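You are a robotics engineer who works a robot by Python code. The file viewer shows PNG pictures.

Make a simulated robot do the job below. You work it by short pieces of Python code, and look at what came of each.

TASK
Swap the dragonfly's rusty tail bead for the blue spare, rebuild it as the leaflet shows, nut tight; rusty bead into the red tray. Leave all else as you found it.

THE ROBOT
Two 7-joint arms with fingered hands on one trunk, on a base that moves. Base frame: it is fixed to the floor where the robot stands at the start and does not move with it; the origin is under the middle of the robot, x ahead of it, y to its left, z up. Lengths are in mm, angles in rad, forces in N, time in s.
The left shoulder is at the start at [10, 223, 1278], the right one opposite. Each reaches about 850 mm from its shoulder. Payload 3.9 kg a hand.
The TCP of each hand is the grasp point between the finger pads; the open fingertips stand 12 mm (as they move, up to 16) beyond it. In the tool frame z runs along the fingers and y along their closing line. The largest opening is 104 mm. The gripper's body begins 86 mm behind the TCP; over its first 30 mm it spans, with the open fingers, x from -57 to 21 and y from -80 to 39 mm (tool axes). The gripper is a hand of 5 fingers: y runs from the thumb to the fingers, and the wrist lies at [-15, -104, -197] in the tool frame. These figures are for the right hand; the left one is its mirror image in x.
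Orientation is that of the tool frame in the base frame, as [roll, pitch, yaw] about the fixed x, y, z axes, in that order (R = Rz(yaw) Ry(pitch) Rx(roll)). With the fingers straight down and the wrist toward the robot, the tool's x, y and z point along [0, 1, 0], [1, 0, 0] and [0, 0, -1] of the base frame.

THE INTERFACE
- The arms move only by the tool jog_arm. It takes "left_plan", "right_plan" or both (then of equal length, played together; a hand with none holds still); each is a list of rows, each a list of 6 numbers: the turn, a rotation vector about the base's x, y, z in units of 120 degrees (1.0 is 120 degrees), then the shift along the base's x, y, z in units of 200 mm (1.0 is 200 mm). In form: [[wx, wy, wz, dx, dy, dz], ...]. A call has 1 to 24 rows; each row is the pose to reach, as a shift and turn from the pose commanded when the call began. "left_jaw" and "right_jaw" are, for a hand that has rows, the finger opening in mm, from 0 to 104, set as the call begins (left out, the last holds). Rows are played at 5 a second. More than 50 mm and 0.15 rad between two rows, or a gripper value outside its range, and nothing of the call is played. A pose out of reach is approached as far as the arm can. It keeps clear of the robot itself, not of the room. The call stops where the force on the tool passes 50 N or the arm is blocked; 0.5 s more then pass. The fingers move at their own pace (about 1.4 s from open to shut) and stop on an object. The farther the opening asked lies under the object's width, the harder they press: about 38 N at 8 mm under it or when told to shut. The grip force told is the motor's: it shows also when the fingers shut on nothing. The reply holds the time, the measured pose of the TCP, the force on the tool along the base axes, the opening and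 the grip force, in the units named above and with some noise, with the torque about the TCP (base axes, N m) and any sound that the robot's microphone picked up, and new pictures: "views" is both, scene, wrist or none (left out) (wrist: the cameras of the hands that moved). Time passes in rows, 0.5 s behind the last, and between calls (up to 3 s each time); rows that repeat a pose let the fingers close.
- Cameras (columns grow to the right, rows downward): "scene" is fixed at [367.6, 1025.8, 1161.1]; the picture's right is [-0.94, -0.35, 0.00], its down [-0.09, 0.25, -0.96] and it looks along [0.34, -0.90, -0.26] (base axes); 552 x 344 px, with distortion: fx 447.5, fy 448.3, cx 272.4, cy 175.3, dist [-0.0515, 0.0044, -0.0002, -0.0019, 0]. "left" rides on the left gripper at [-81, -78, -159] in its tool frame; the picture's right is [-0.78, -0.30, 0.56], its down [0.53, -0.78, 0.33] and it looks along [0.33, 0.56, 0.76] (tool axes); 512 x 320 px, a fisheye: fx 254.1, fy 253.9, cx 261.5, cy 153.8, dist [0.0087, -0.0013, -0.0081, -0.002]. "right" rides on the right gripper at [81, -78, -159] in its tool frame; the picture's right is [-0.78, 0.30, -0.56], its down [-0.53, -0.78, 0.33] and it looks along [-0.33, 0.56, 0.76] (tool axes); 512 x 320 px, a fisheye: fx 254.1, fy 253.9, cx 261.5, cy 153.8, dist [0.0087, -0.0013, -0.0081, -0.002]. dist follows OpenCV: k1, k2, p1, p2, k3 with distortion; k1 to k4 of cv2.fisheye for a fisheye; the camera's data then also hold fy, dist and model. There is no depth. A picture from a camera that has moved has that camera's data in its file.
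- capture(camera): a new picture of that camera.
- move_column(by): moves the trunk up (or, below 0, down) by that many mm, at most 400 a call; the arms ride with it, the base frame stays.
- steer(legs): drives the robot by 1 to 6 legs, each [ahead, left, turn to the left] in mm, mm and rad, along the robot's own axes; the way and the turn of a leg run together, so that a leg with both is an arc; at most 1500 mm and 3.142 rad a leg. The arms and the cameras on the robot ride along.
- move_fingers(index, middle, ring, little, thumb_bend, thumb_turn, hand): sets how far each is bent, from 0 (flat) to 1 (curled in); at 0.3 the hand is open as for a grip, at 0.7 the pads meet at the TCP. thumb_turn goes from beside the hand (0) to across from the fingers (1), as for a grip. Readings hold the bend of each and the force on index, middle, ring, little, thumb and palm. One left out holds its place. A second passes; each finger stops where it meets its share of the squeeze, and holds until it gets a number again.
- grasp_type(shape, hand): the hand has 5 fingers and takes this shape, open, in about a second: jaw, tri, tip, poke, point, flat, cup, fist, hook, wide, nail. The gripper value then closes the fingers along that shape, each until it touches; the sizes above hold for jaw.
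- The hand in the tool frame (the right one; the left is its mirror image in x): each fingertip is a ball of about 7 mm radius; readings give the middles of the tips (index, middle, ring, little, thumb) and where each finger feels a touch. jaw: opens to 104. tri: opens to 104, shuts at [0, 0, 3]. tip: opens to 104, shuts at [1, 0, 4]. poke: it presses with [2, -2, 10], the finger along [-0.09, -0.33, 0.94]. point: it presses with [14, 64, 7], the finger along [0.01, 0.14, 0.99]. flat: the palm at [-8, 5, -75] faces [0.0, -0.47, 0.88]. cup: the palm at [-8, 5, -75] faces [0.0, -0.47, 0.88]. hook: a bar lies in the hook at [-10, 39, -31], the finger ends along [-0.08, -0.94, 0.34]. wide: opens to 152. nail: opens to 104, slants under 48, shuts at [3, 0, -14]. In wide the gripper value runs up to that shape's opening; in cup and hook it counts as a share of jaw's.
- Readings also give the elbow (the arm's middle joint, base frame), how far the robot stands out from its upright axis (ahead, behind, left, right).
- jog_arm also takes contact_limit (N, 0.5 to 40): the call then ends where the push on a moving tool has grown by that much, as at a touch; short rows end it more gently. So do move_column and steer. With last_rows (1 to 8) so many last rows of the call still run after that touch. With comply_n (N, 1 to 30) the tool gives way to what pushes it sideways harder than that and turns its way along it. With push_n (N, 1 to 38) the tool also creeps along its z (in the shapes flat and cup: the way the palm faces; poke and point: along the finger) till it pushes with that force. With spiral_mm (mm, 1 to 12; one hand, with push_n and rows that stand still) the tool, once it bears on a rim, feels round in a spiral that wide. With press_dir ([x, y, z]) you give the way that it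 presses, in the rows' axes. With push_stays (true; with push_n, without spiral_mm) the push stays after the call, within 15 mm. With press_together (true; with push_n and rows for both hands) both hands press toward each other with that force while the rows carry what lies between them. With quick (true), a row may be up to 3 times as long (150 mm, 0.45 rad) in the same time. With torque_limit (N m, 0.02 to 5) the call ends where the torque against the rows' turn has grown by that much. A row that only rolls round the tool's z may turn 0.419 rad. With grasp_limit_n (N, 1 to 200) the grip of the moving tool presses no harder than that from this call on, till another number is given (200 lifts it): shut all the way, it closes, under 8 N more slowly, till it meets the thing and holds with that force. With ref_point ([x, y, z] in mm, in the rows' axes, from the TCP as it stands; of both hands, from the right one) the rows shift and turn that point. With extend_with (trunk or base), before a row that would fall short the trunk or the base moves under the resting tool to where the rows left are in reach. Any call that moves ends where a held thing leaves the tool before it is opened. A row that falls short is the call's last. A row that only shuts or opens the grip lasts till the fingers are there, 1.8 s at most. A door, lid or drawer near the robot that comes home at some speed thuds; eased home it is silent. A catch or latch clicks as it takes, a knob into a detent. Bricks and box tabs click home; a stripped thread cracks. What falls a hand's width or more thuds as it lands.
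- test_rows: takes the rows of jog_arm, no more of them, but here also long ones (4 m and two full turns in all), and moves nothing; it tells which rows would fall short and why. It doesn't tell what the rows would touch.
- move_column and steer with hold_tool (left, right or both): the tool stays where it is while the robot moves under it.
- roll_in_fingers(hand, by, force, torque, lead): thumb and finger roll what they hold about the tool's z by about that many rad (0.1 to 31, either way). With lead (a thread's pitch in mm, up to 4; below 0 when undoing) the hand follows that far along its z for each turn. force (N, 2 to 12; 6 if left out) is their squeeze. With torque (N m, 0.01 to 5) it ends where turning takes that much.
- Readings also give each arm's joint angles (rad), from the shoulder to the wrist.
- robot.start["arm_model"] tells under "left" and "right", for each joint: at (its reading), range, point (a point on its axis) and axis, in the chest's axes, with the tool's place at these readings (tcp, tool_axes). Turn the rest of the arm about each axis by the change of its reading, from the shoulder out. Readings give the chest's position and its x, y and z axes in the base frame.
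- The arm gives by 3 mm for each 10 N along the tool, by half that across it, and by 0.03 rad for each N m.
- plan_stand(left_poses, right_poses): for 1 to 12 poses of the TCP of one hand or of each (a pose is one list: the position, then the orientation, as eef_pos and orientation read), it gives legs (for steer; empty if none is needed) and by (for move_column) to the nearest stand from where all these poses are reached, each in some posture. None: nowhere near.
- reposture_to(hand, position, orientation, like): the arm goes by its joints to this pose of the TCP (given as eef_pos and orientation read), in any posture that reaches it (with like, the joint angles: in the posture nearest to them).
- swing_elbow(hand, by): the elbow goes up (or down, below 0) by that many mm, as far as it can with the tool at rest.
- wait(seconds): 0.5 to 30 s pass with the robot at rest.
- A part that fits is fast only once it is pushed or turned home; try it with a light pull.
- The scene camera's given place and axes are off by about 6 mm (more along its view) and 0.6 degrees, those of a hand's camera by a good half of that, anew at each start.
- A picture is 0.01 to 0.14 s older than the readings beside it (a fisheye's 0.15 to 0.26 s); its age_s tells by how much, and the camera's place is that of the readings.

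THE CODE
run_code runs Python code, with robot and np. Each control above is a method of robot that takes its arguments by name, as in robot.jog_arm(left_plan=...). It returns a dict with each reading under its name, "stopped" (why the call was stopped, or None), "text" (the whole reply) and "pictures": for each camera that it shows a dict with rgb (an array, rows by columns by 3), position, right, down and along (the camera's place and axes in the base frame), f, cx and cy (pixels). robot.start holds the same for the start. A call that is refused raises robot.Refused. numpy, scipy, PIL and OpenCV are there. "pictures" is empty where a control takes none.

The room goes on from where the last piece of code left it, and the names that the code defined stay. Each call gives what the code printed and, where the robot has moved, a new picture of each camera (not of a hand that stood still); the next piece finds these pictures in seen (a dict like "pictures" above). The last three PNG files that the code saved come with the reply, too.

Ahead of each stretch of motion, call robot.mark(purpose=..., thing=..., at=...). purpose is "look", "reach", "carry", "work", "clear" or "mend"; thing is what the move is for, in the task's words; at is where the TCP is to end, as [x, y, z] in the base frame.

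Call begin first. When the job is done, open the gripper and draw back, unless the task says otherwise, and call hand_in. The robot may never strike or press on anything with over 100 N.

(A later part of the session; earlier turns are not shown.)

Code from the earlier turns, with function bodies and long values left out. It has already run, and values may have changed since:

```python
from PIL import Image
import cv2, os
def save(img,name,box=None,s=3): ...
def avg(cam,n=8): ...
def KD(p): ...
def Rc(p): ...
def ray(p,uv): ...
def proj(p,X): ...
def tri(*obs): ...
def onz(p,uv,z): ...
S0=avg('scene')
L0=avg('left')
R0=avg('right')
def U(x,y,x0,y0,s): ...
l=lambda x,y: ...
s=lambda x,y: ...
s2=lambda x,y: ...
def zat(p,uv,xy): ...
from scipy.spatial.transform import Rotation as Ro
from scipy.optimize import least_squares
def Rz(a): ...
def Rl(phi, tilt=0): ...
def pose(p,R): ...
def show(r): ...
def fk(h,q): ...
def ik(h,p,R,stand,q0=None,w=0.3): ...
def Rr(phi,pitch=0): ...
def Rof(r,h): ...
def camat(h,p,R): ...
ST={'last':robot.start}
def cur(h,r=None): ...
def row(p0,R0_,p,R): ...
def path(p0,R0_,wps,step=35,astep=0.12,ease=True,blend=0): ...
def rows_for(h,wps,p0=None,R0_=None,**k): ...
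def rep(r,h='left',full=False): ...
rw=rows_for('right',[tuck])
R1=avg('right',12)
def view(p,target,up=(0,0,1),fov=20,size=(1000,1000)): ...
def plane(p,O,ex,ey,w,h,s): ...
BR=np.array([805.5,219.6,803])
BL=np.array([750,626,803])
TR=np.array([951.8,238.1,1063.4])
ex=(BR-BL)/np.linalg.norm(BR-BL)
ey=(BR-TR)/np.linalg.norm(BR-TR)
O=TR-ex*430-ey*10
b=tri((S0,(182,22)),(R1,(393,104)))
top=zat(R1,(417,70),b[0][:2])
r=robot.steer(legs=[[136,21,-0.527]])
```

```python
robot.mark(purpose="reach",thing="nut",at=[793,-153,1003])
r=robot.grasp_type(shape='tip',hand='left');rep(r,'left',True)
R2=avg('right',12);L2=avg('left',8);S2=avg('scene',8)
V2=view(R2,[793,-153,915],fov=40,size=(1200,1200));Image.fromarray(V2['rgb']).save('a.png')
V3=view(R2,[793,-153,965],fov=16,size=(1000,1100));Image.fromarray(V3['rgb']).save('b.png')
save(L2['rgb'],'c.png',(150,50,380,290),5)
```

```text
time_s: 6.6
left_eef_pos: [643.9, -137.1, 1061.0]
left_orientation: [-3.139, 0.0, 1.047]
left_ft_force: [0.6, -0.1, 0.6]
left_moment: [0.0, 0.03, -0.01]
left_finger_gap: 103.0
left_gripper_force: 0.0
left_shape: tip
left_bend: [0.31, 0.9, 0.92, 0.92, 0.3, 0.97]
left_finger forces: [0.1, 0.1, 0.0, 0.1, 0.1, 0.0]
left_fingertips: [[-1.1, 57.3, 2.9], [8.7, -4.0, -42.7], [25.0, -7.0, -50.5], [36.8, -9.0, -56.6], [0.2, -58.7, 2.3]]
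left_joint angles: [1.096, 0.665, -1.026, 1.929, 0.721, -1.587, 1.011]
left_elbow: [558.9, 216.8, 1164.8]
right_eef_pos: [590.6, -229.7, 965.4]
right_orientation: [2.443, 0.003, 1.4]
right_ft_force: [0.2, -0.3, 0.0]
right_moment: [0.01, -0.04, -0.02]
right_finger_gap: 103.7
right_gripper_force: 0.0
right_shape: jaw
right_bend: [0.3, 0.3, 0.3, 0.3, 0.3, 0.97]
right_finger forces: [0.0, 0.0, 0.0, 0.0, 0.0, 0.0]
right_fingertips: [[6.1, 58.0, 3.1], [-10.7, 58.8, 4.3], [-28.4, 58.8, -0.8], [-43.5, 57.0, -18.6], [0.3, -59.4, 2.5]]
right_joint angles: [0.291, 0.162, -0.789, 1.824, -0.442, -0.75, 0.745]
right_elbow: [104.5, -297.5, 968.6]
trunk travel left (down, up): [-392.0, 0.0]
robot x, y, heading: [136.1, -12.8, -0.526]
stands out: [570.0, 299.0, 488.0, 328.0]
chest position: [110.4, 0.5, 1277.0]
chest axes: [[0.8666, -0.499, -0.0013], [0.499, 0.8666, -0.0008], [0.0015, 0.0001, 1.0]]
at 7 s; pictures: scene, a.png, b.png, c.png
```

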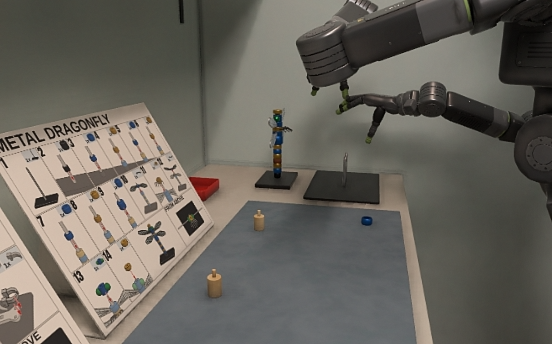

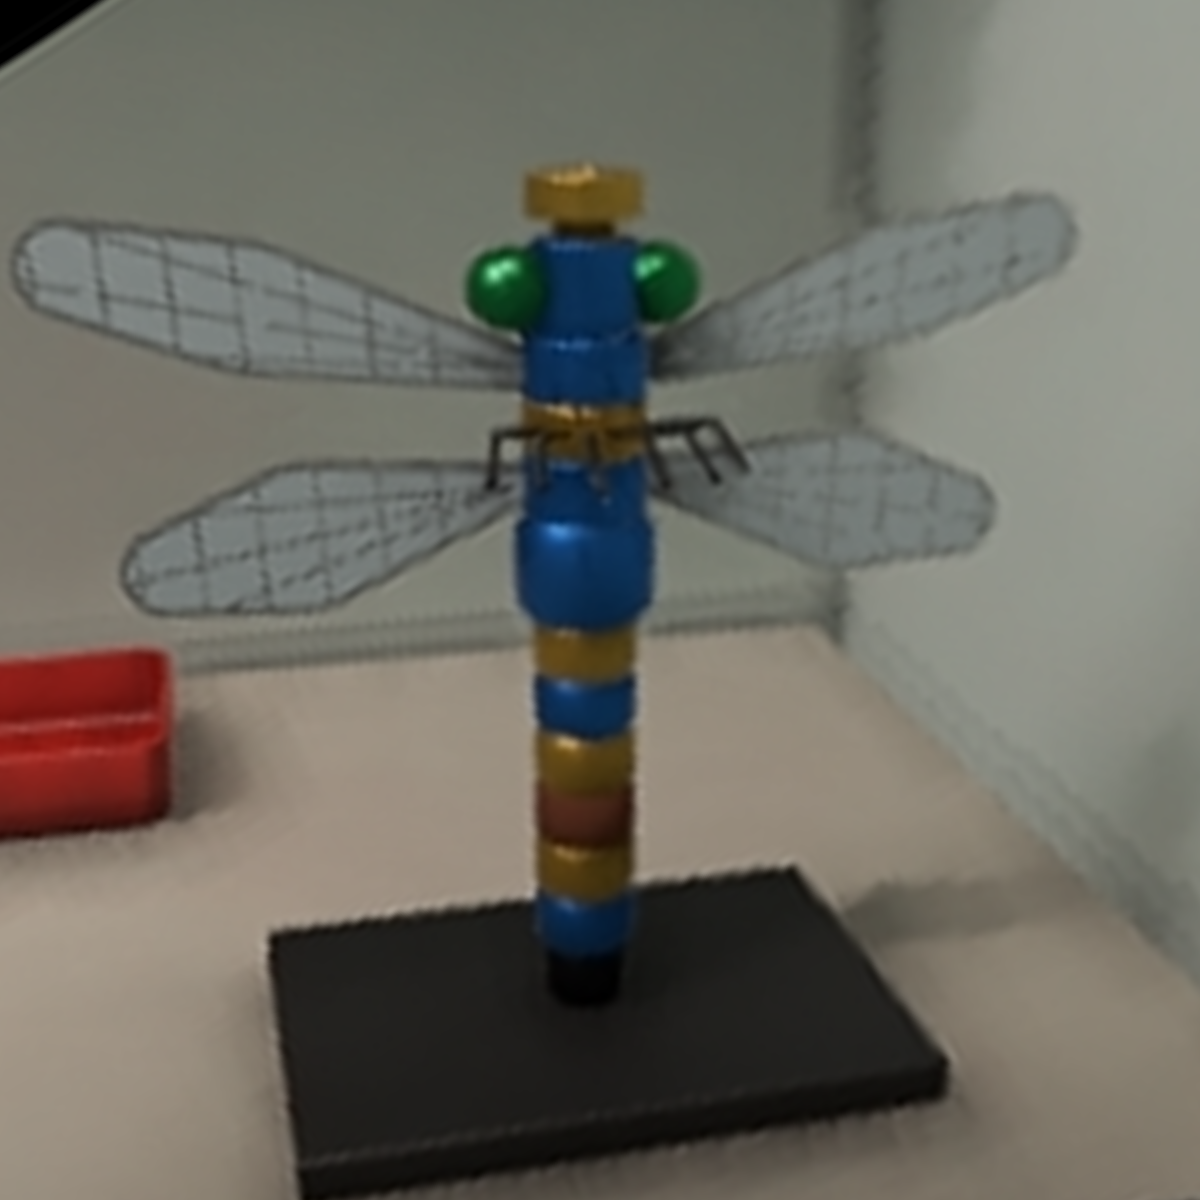

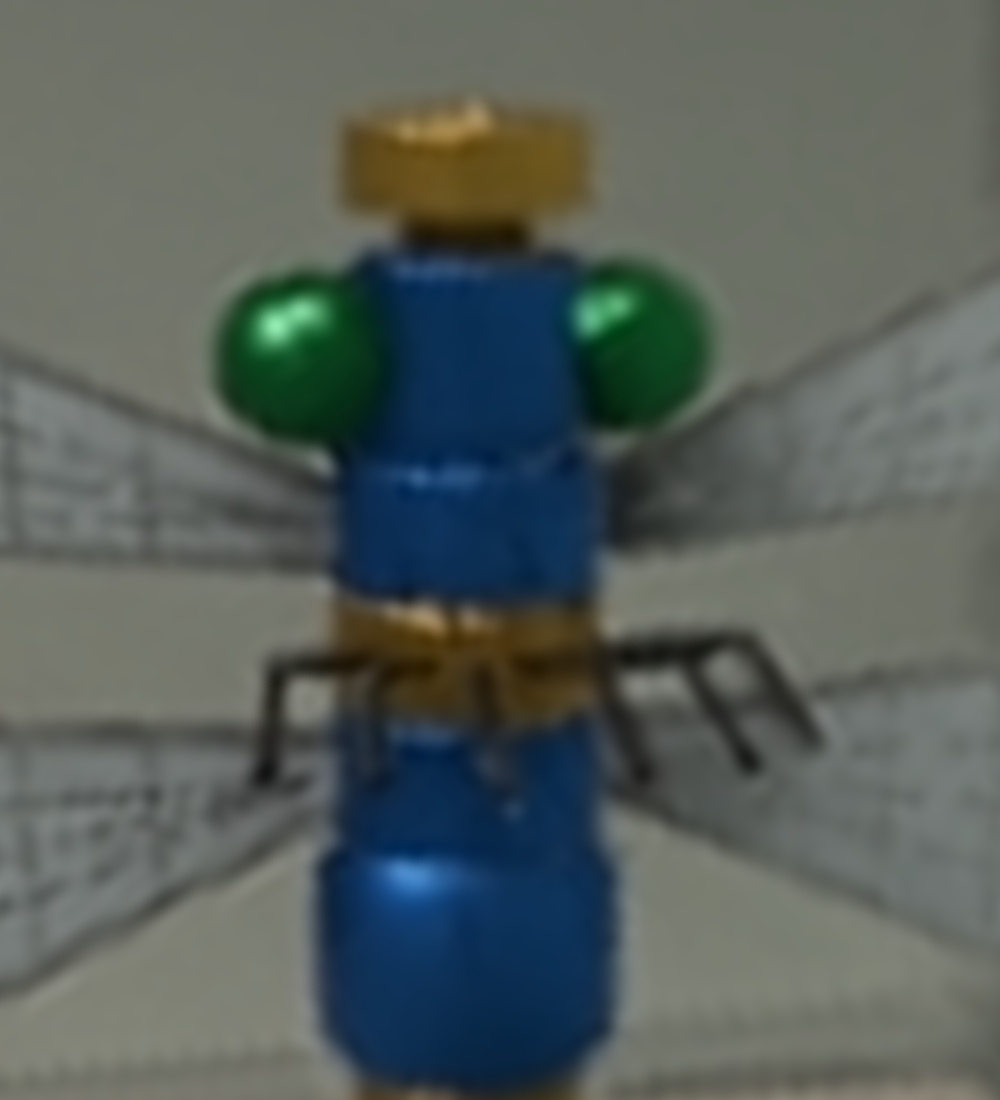

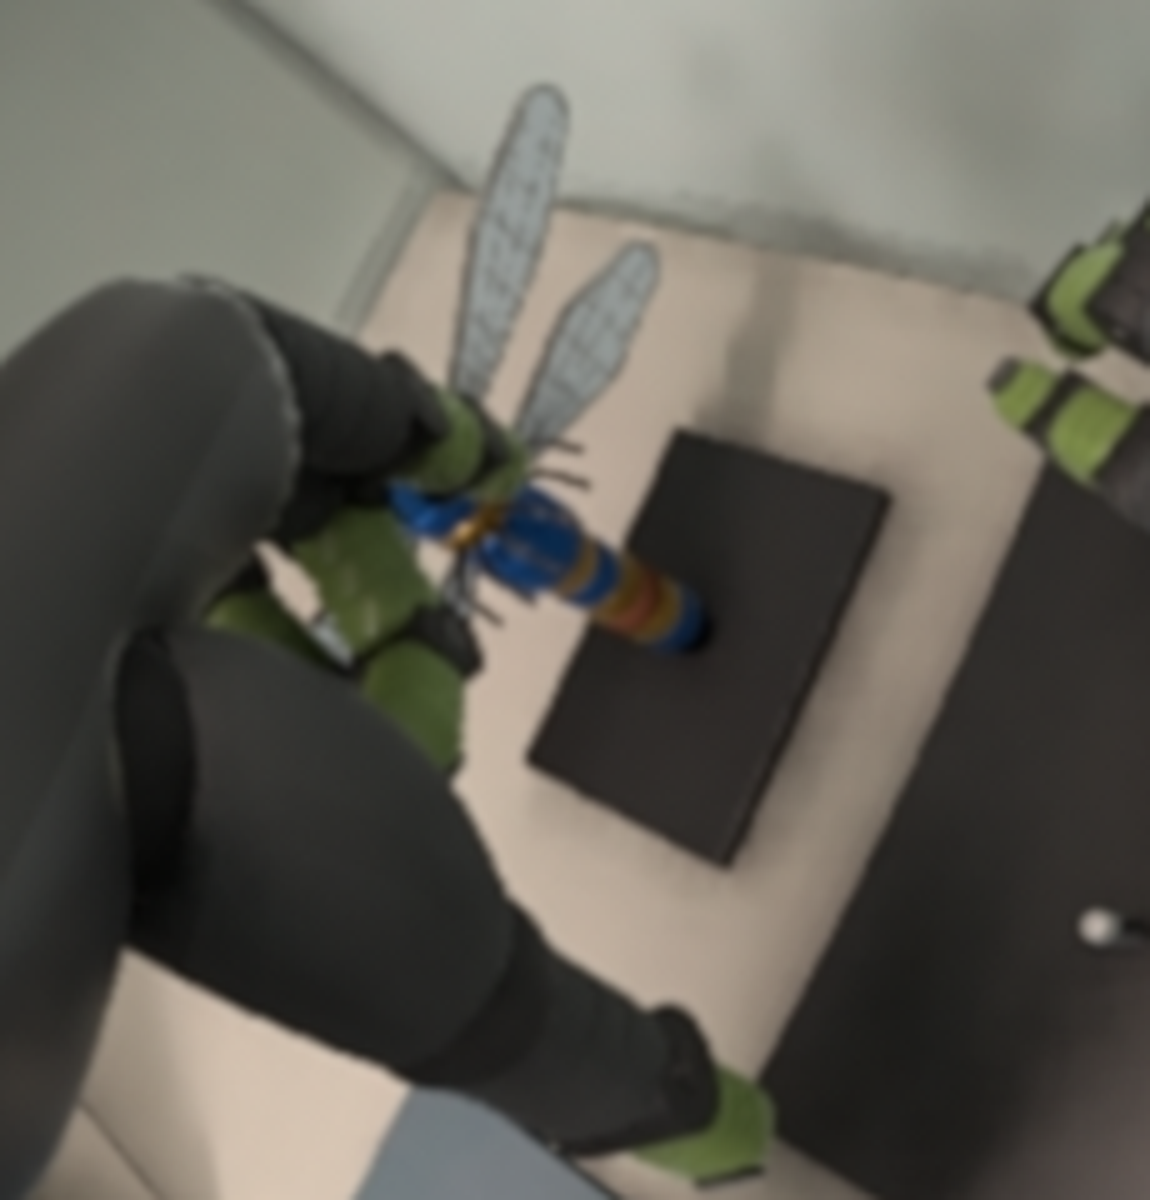

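```python
save(R2['rgb'],'a.png',(0,50,260,300),5)
save(L2['rgb'],'b.png',(220,90,420,320),6)
save(S0['rgb'],'c.png',(245,140,405,235),9)
print(R2['position'],L2['position'])
```

```text
[ 445.8 -119.8 1036.9] [ 537.5 -168.2 1219.6]
at 7 s; pictures: a.png, b.png, c.png
```

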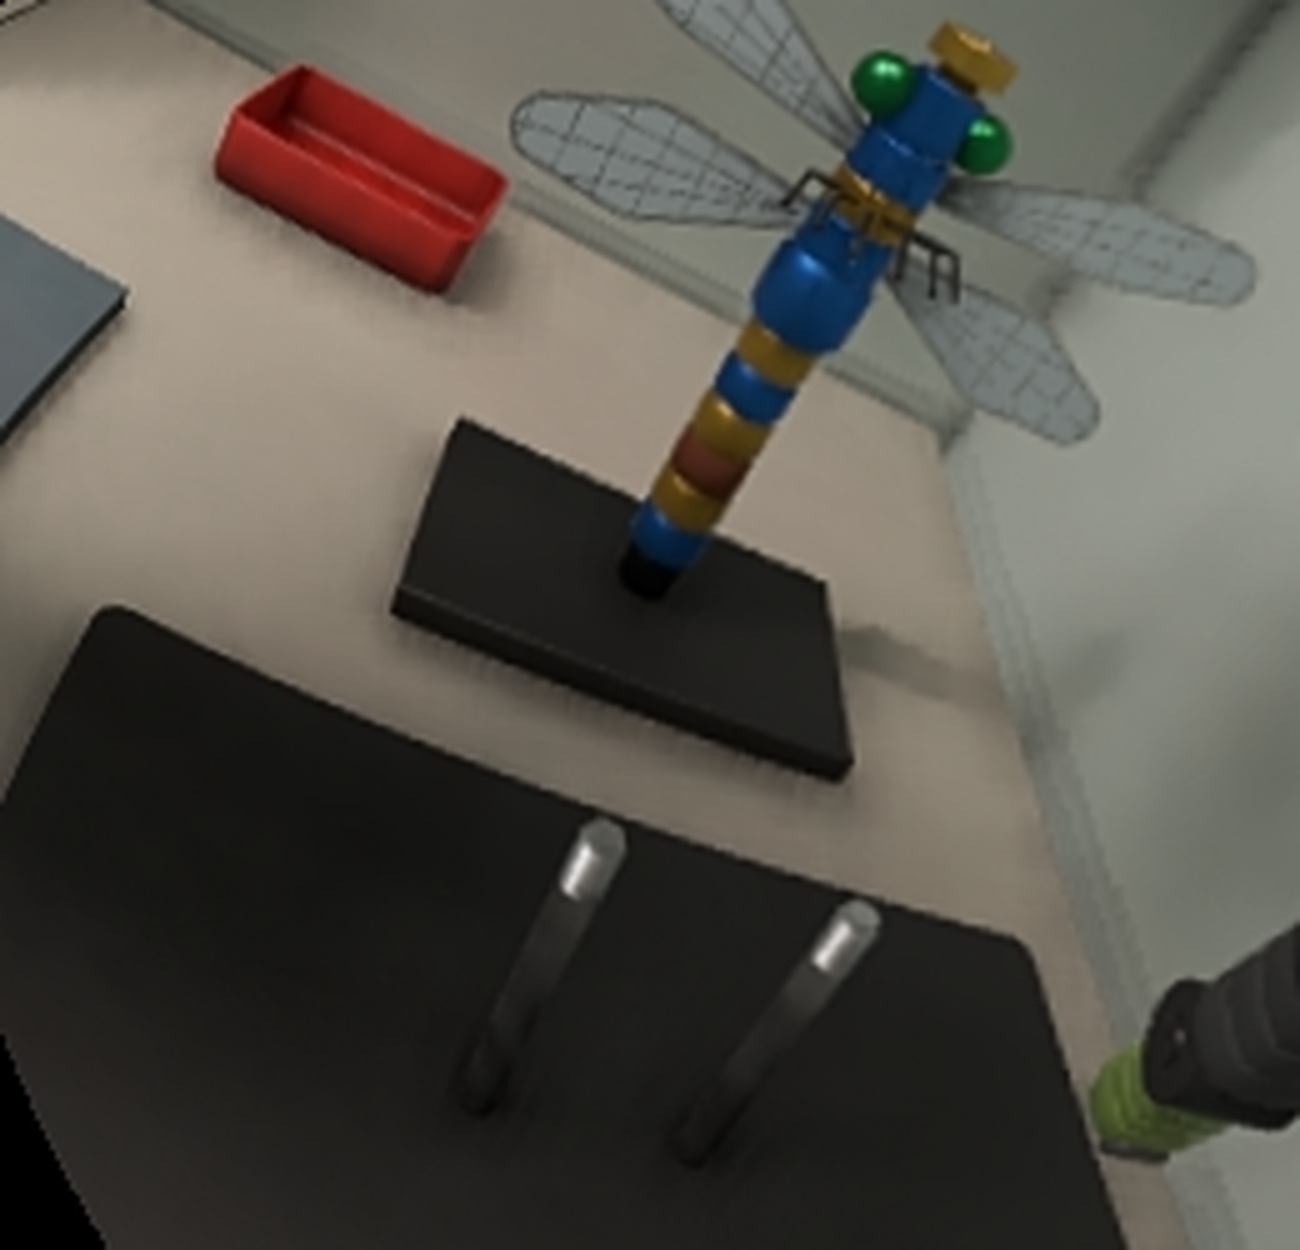

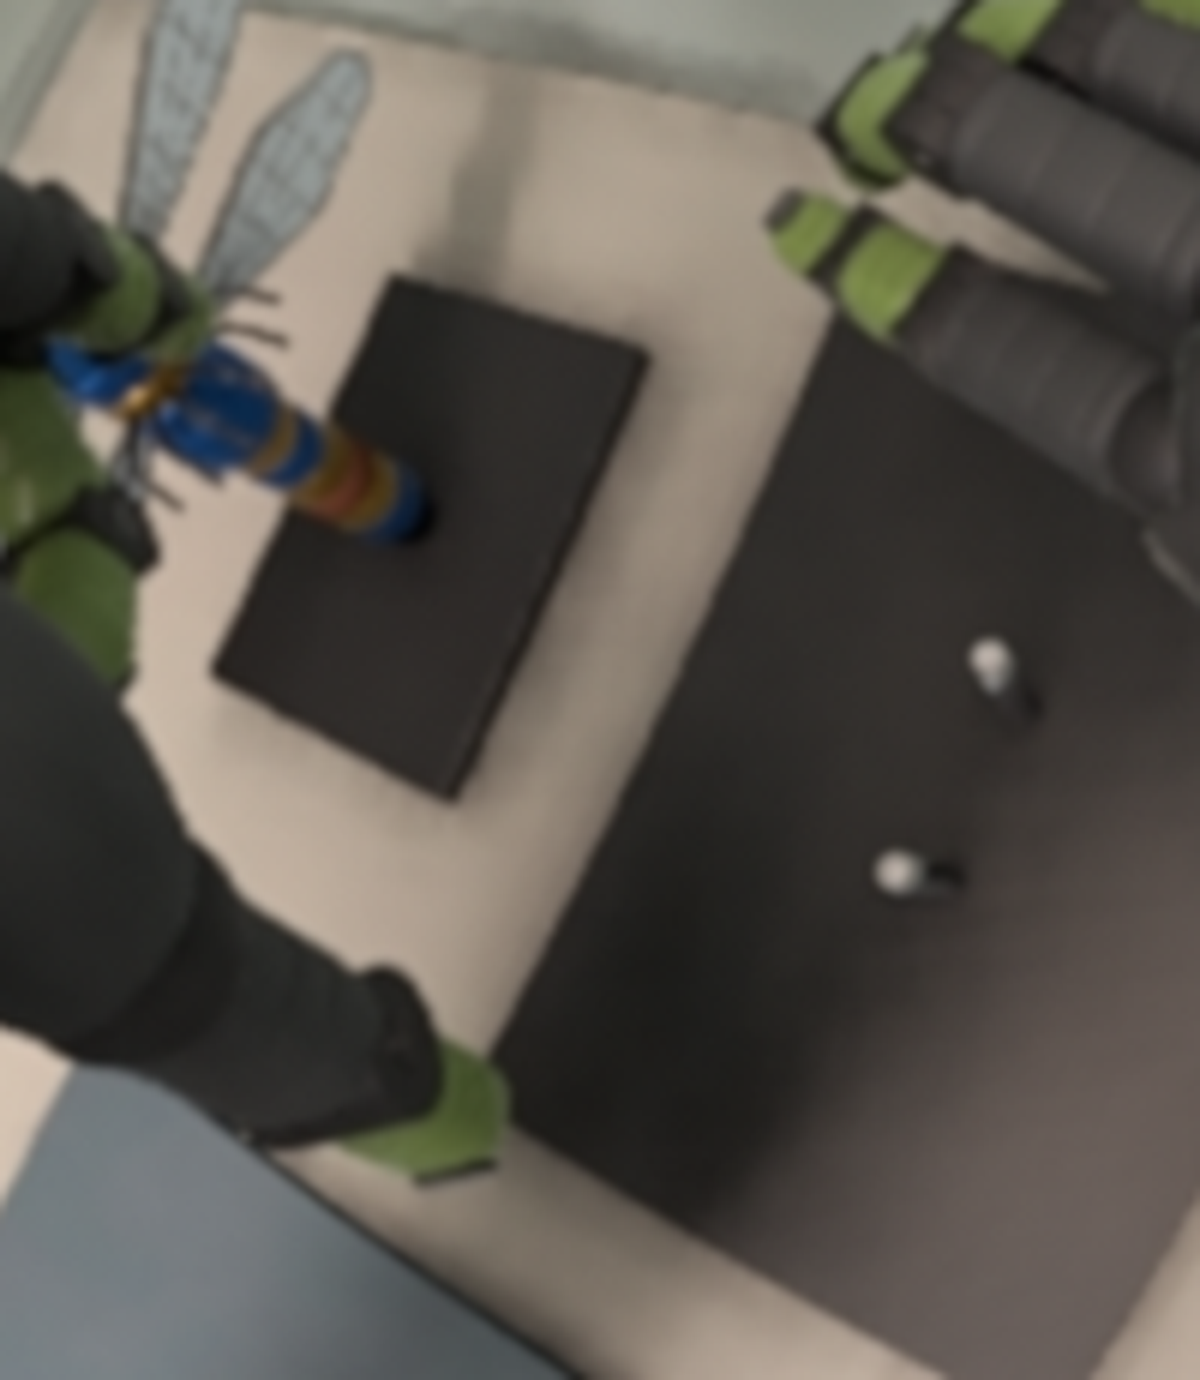

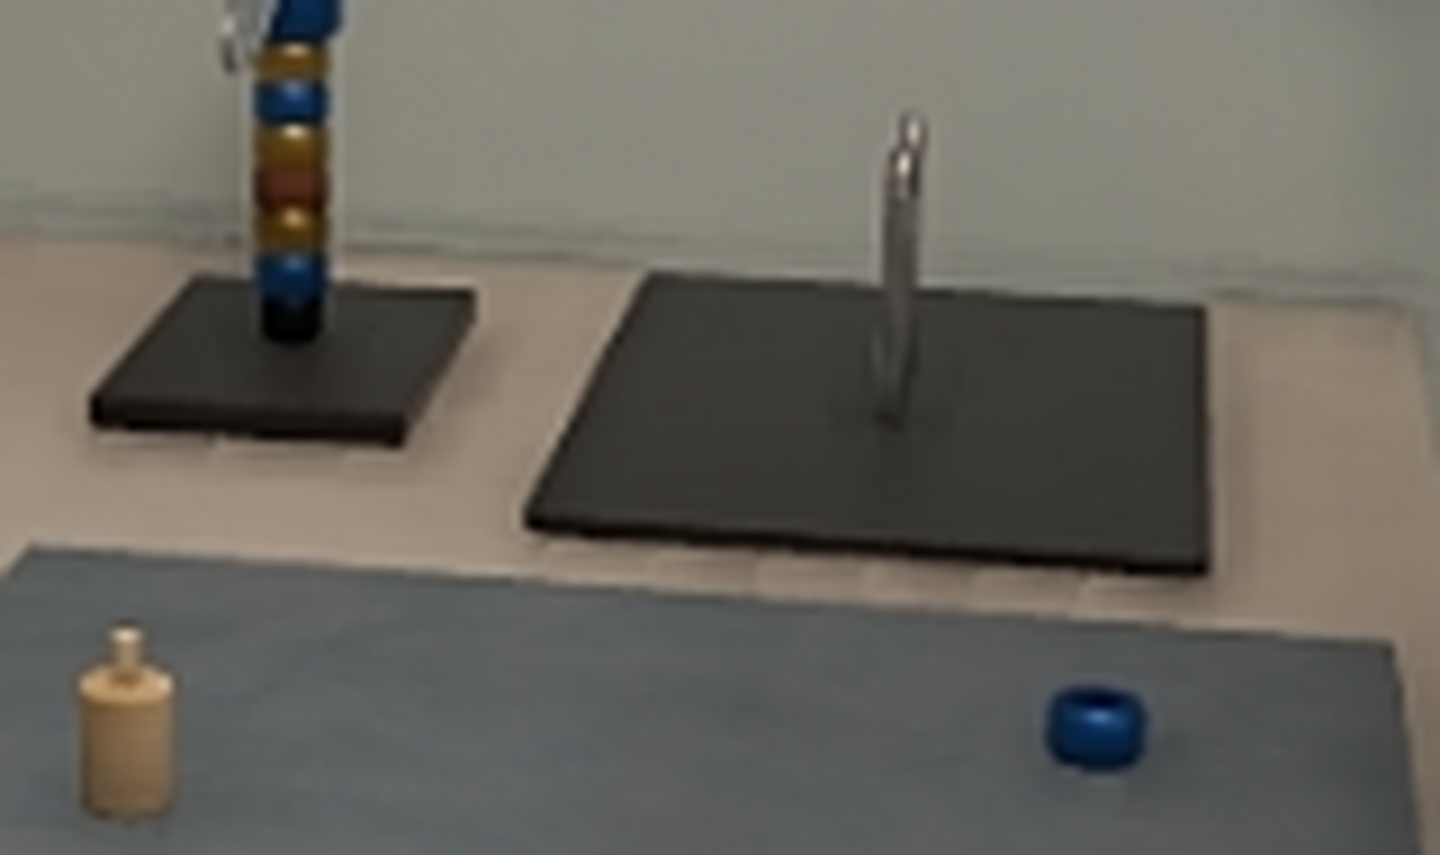

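```python
IM={'S0':('scene',S0),'L0':('left',L0),'R0':('right',R0),'R1':('right',R1),'R2':('right',R2),'L2':('left',L2)}
OBS=[]
def ob(im,crop,**k):
    for n,(x,y) in k.items(): OBS.append((im,n,U(x,y,*crop)))
ob('S0',(245,140,9),A=(404,415),B=(476,291),C=(196,275),D=(90,397),p1=(903,150),p2=(911,117),spare=(1097,697),g1=(126,632),mf=(27,546),mn=(1393,644))
ob('S0',(250,95,12),nut=(330,200),eyeL=(318,281))
ob('S0',(150,150,5),g2=(319,598)); ob('S0',(0,90,5),TR=(718,62))
ob('R0',(0,0,5),A=(872,92),B=(1172,258),C=(1223,146),p1=(877,208),p2=(1015,285),spare=(98,171),mn=(152,477))
ob('L0',(250,0,5),A=(714,286),B=(922,92),C=(757,7),D=(548,185),p1=(1077,291),p2=(1152,209),spare=(610,1110),g1=(73,749),mf=(366,393),mn=(1007,1100))
ob('L0',(0,0,3),TR=(497,83))
ob('R1',(0,30,5),spare=(575,1122),g1=(762,555),g2=(308,161),mf=(1140,858),TR=(1244,148))
ob('R2',(0,50,5),A=(400,585),B=(853,760),C=(826,582),D=(462,416),p1=(607,835),p2=(861,913),mf=(126,291),nut=(974,58),eyeL=(884,83))
ob('L2',(220,90,6),A=(443,797),B=(643,347),C=(391,273),D=(210,669),p1=(895,871),p2=(989,657))
def corr(p,m,n=None):
    q=dict(p);R=Rc(p)
    q['position']=p['position']+R@m[:3];R=R@Ro.from_rotvec(m[3:]).as_matrix()
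    if n is not None:
        q['position']=q['position']+n[:3];R=Ro.from_rotvec(n[3:]).as_matrix()@R
    q['right'],q['down'],q['along']=R.T;return q
def BA(verbose=True,extra=None):
    names=sorted({o[1] for o in OBS});ims=list(IM);cams=['scene','left','right']
    X0=[]
    for n in names:
        o=[(IM[i][1],uv) for i,nn,uv in OBS if nn==n]
        X0.append(tri(*o)[0] if len(o)>1 else o[0][0]['position']+300*ray(*o[0]))
    def unpack(x):
        M={c:x[6*i:6*i+6]*[1,1,1,.001,.001,.001] for i,c in enumerate(cams)}
        N={im:x[18+6*i:24+6*i]*[1,1,1,.001,.001,.001] for i,im in enumerate(ims)}
        X={n:x[18+6*len(ims)+3*i:][:3] for i,n in enumerate(names)}
        C={im:corr(IM[im][1],M[IM[im][0]],N[im]) for im in ims}
        return M,N,X,C
    def f(x):
        M,N,X,C=unpack(x);res=[]
        for im in ims:
            o=[(n,uv) for i,n,uv in OBS if i==im]
            if o: res.append(((proj(C[im],np.array([X[n] for n,_ in o]))-np.array([u for _,u in o]))/0.35).ravel())
        res.append(M['scene']/[4,4,7,.007,.007,.007])
        for c in cams[1:]: res.append(M[c]/[2.5,2.5,3,.004,.004,.004])
        for im in ims: res.append(N[im]/(np.array([1,1,1,.0015,.0015,.0015])*(0.01 if IM[im][0]=='scene' else 1)))
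        zs=np.array([X[k][2] for k in 'ABCD']);res.append((zs-zs.mean())/0.3);res.append([(X['mf'][2]-X['mn'][2])/.3,(X['p1'][2]-X['p2'][2])/.3,(X['g1'][2]-X['g2'][2])/.3])
        c=np.mean([X[k] for k in 'ABCD'],0);res.append((X['nut'][:2]-c[:2])/0.5)
        if extra: res.append(extra(X,C))
        return np.concatenate(res)
    s=least_squares(f,np.r_[np.zeros(18+6*len(ims)),np.ravel(X0)],loss='soft_l1',f_scale=2)
    M,N,X,C=unpack(s.x)
    if verbose:
        print('cost',s.cost,len(s.fun)-len(s.x))
        for c in M: print(c,M[c][:3],M[c][3:]*1000)
        for c in N: print(c,N[c][:3],N[c][3:]*1000)
        for n in X: print(n,X[n])
        for i,n,uv in OBS:
            e=proj(C[i],X[n])-uv
            if np.abs(e).max()>0.6: print('res',i,n,e)
    return M,N,X,C
M,N,X,C=BA()
print(np.linalg.norm(X['A']-X['B']),np.linalg.norm(X['A']-X['D']),np.degrees(np.arctan2(*(X['C']+X['D']-X['A']-X['B'])[[1,0]])),np.degrees(np.arctan2(*(X['A']+X['D']-X['C']-X['B'])[[1,0]])))
```

```text
cost 23.31803693741991 71
scene [ 2.8  2.1 -3.8] [ 1.5 -3.1 -0.2]
left [ 1.3 -0.2  4.6] [-1.8 -0.5  0.2]
right [ 2.7  3.1 -2.3] [0.5 2.7 4. ]
S0 [-0.  0. -0.] [-0. -0.  0.]
L0 [ 1. -0.  0.] [-0.1 -1.2 -0.6]
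R0 [-0.6 -0.   0.8] [-0.2 -0.6  0.2]
R1 [ 0.4 -0.   0. ] [1.3 0.5 0.2]
R2 [ 0.1 -0.3 -0.3] [-0.7  0.1 -0.5]
L2 [-0.6  0.3 -0.4] [0.8 1.1 0.8]
A [735.4 -88.1 810.9]
B [ 758.6 -233.5  810.9]
C [ 854.9 -218.8  810.9]
D [833.  -73.3 810.8]
TR [ 954.1  236.9 1062.1]
eyeL [ 792.6 -137.5  985.2]
g1 [700.  219.7 846.8]
g2 [663.  487.1 846.7]
mf [799.2  51.4 804.4]
mn [432.5   0.5 804.4]
nut [ 795.5 -153.8 1003.8]
p1 [ 597.6 -149.3  890.8]
p2 [ 604.5 -196.8  890.8]
spare [493.3 109.9 819.9]
147.2228886239028 98.71083411017332 8.657624316255333 98.81075721466622
at 7 s; pictures: none, as the robot has not moved
```

```python
rod=np.array([795.5,-153.8]);YAW=8.7
def elev(p,xy,z0,z1,half,s=6,front=0,ex=None,grid=10):
    d=np.array(xy)-p['position'][:2];d/=np.linalg.norm(d)
    if ex is None: ex=np.array([d[1],-d[0],0])
    O=np.array([*(np.array(xy)-front*d),z1])-ex*half
    im=plane(p,O,ex,np.array([0,0,-1.]),2*half,z1-z0,s).copy()
    for z in range(int(np.ceil(z0/grid)*grid),int(z1)+1,grid):
        y=int(round((z1-z)*s));cv2.line(im,(0,y),(14,y),(255,255,255),1);cv2.putText(im,str(z),(16,y+4),0,0.4,(255,255,255),1)
    for k in range(-int(half//10)*10,int(half)+1,10):
        x=int(round((k+half)*s));cv2.line(im,(x,0),(x,16 if k==0 else 8),(255,255,255),1);cv2.line(im,(x,im.shape[0]-(16 if k==0 else 8)),(x,im.shape[0]),(255,255,255),1)
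    return im
def put(name,*ims):
    h=max(i.shape[0] for i in ims)
    Image.fromarray(np.hstack([np.pad(i,((0,h-i.shape[0]),(0,4),(0,0))) for i in ims])).save(name)
put('a.png',elev(C['R2'],rod,800,1020,35),elev(C['R2'],rod,800,1020,35,front=11.5),elev(C['S0'],rod,800,1020,45))
exw=np.array([np.sin(np.radians(YAW)),-np.cos(np.radians(YAW)),0])
put('b.png',elev(C['R2'],rod,900,1020,135,s=5,ex=exw))
put('c.png',elev(C['R1'],X['g1'][:2],795,860,30,s=10),elev(C['S0'],X['g2'][:2],795,860,30,s=10),elev(C['R1'],X['spare'][:2],795,860,25,s=10))
```

```text
at 7 s; pictures: a.png, b.png, c.png
```

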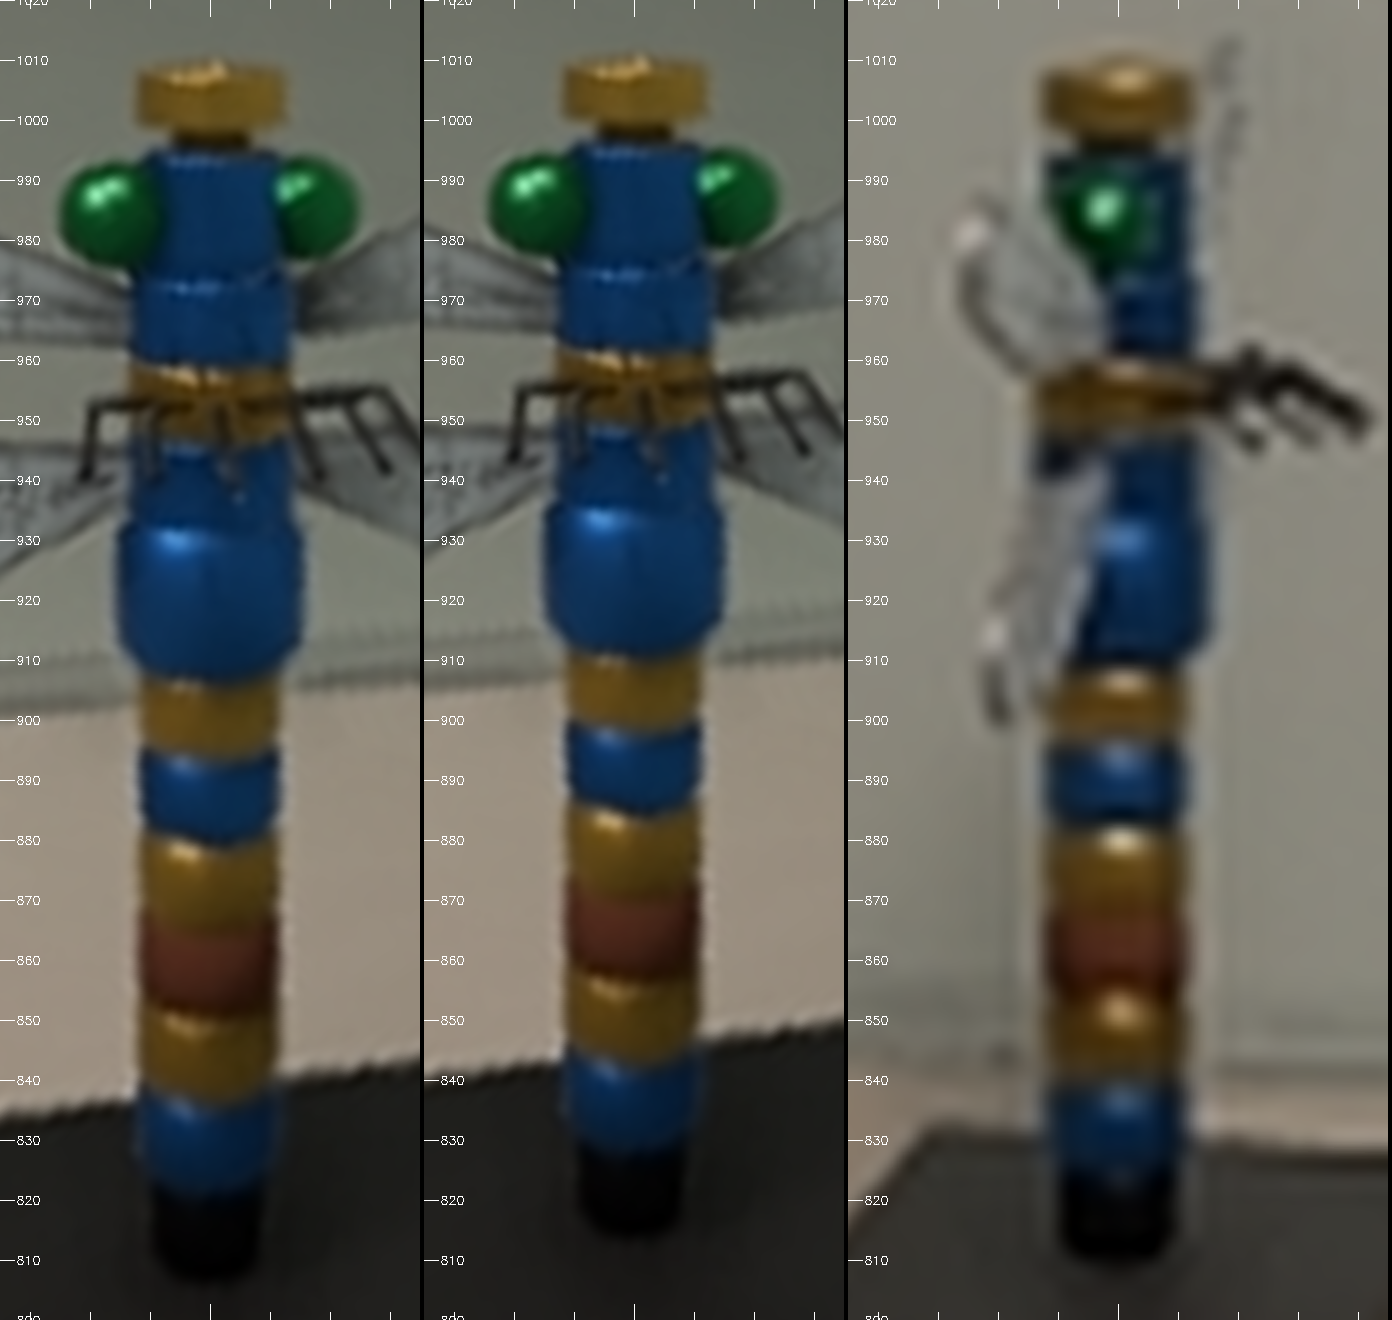

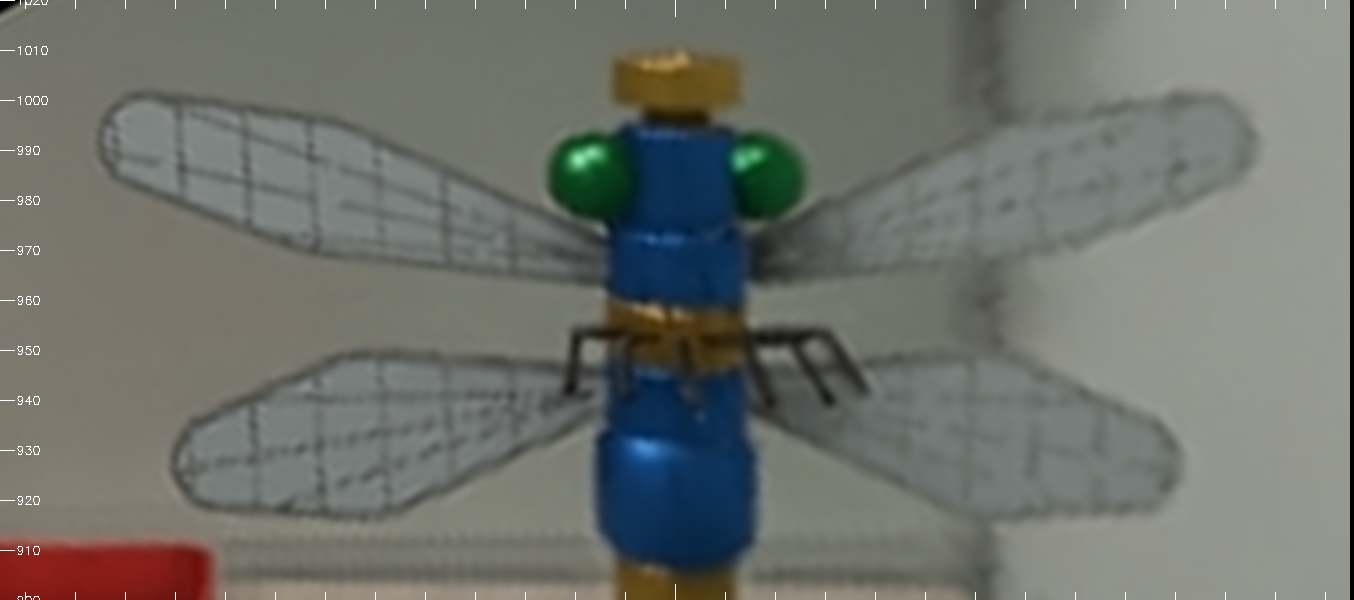

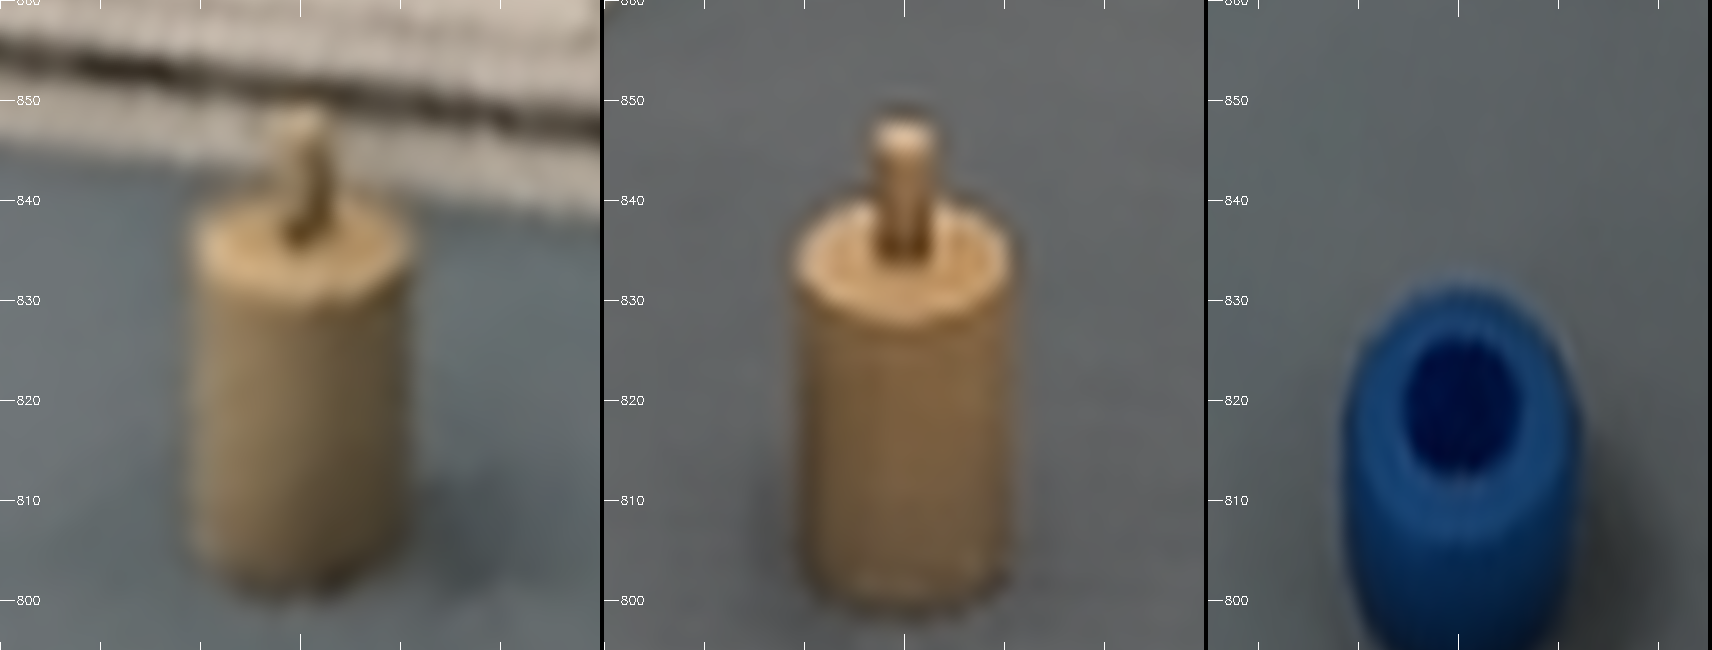

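```python
CMD={'p':np.array([643.4,-136.6,1061.0]),'R':Rl(-30.0)}
LOG=[]
def go(wps,jaw=None,step=35,astep=0.12,ease=True,hold=0,test=False,quiet=False,**k):
    pts=path(CMD['p'],CMD['R'],wps,step=step,astep=astep,ease=ease);pts+= [pts[-1]]*hold
    rw=[row(CMD['p'],CMD['R'],p,R) for p,R in pts]
    if test:
        print(len(rw),robot.test_rows(left_plan=rw[:24] if len(rw)<=24 else [rw[i] for i in np.linspace(0,len(rw)-1,24).astype(int)])['text']);return
    assert len(rw)<=24,len(rw)
    if jaw is not None: k['left_jaw']=jaw
    r=robot.jog_arm(left_plan=rw,**k)
    p,R=cur('left',r)
    if r['stopped'] or 'push_n' in k or 'comply_n' in k:
        CMD['p'],CMD['R']=p,(pts[-1][1] if Ro.from_matrix(R@pts[-1][1].T).magnitude()<0.015 else R)
    else:
        CMD['p'],CMD['R']=pts[-1]
    e=p-CMD['p'];er=Ro.from_matrix(R@CMD['R'].T).as_rotvec()*1000
    LOG.append((r['time_s'],CMD['p'].copy(),e,er,r['left_joint angles']))
    ST['last']=r
    if not quiet:
        print('t',r['time_s'],'stop',r['stopped'],'cmd',CMD['p'],'err',e,er.round(),'F',r['left_ft_force'],'gap',r['left_finger_gap'],'grip',r['left_gripper_force'],'ff',r['left_finger forces'])
        extra=[l for l in r['text'].split('\n') if not l.startswith(('left_','right_','time_s','trunk','robot x','stands','chest','left joints allow'))]
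        if extra: print('   ',extra)
    return r
def look(n=6):
    global Lc,Rc_,Sc
    L=avg('left',n);R=avg('right',n);S=avg('scene',n)
    Lc=corr(L,M['left']);Rc_=dict(C['R2']);Rc_['rgb']=R['rgb'];Sc=dict(C['S0']);Sc['rgb']=S['rgb'];ST['Lraw']=L;ST['Rraw']=R
    return Lc,Rc_,Sc
robot.mark(purpose="reach",thing="nut",at=[*rod,1007.5])
w=[([780,-152,1055],Rl(6)),([*rod,1045],Rl(YAW)),([*rod,1028],Rl(YAW),15)]
go(w,test=True)
r=go(w,jaw=44)
print(r['left_fingertips'],r['left_joint angles'],r['left_elbow'],r['chest position'])
look()
put('a.png',elev(Rc_,rod,960,1090,45,s=8),elev(Sc,rod,960,1090,55,s=8))
save(Lc['rgb'],'b.png',(170,100,350,280),6)
```

```text
8 every row is in reach
left fingertips at the last pose, as now bent (base frame): [[853.0, -146.0, 1026.0], [790.0, -145.0, 1071.0], [783.0, -130.0, 1079.0], [781.0, -119.0, 1085.0], [737.0, -163.0, 1027.0]]
t 9.4 stop None cmd [ 795.5 -153.8 1028. ] err [-0.8  1.4  0.4] [2. 1. 1.] F [-0.1, -0.6, -0.1] gap 44.6 grip 0.1 ff [0.0, 0.0, 0.1, 0.0, 0.1, 0.1]
[[0.1, 29.3, 3.5], [8.8, -3.3, -45.9], [25.6, -7.0, -55.5], [37.2, -8.0, -62.1], [-0.8, -30.3, 3.7]] [1.208, 0.372, -1.056, 1.182, 0.478, -1.6, 1.276] [559.1, 114.0, 1175.2] [111.0, 0.1, 1279.2]
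at 9 s; pictures: scene, left, a.png, b.png
```

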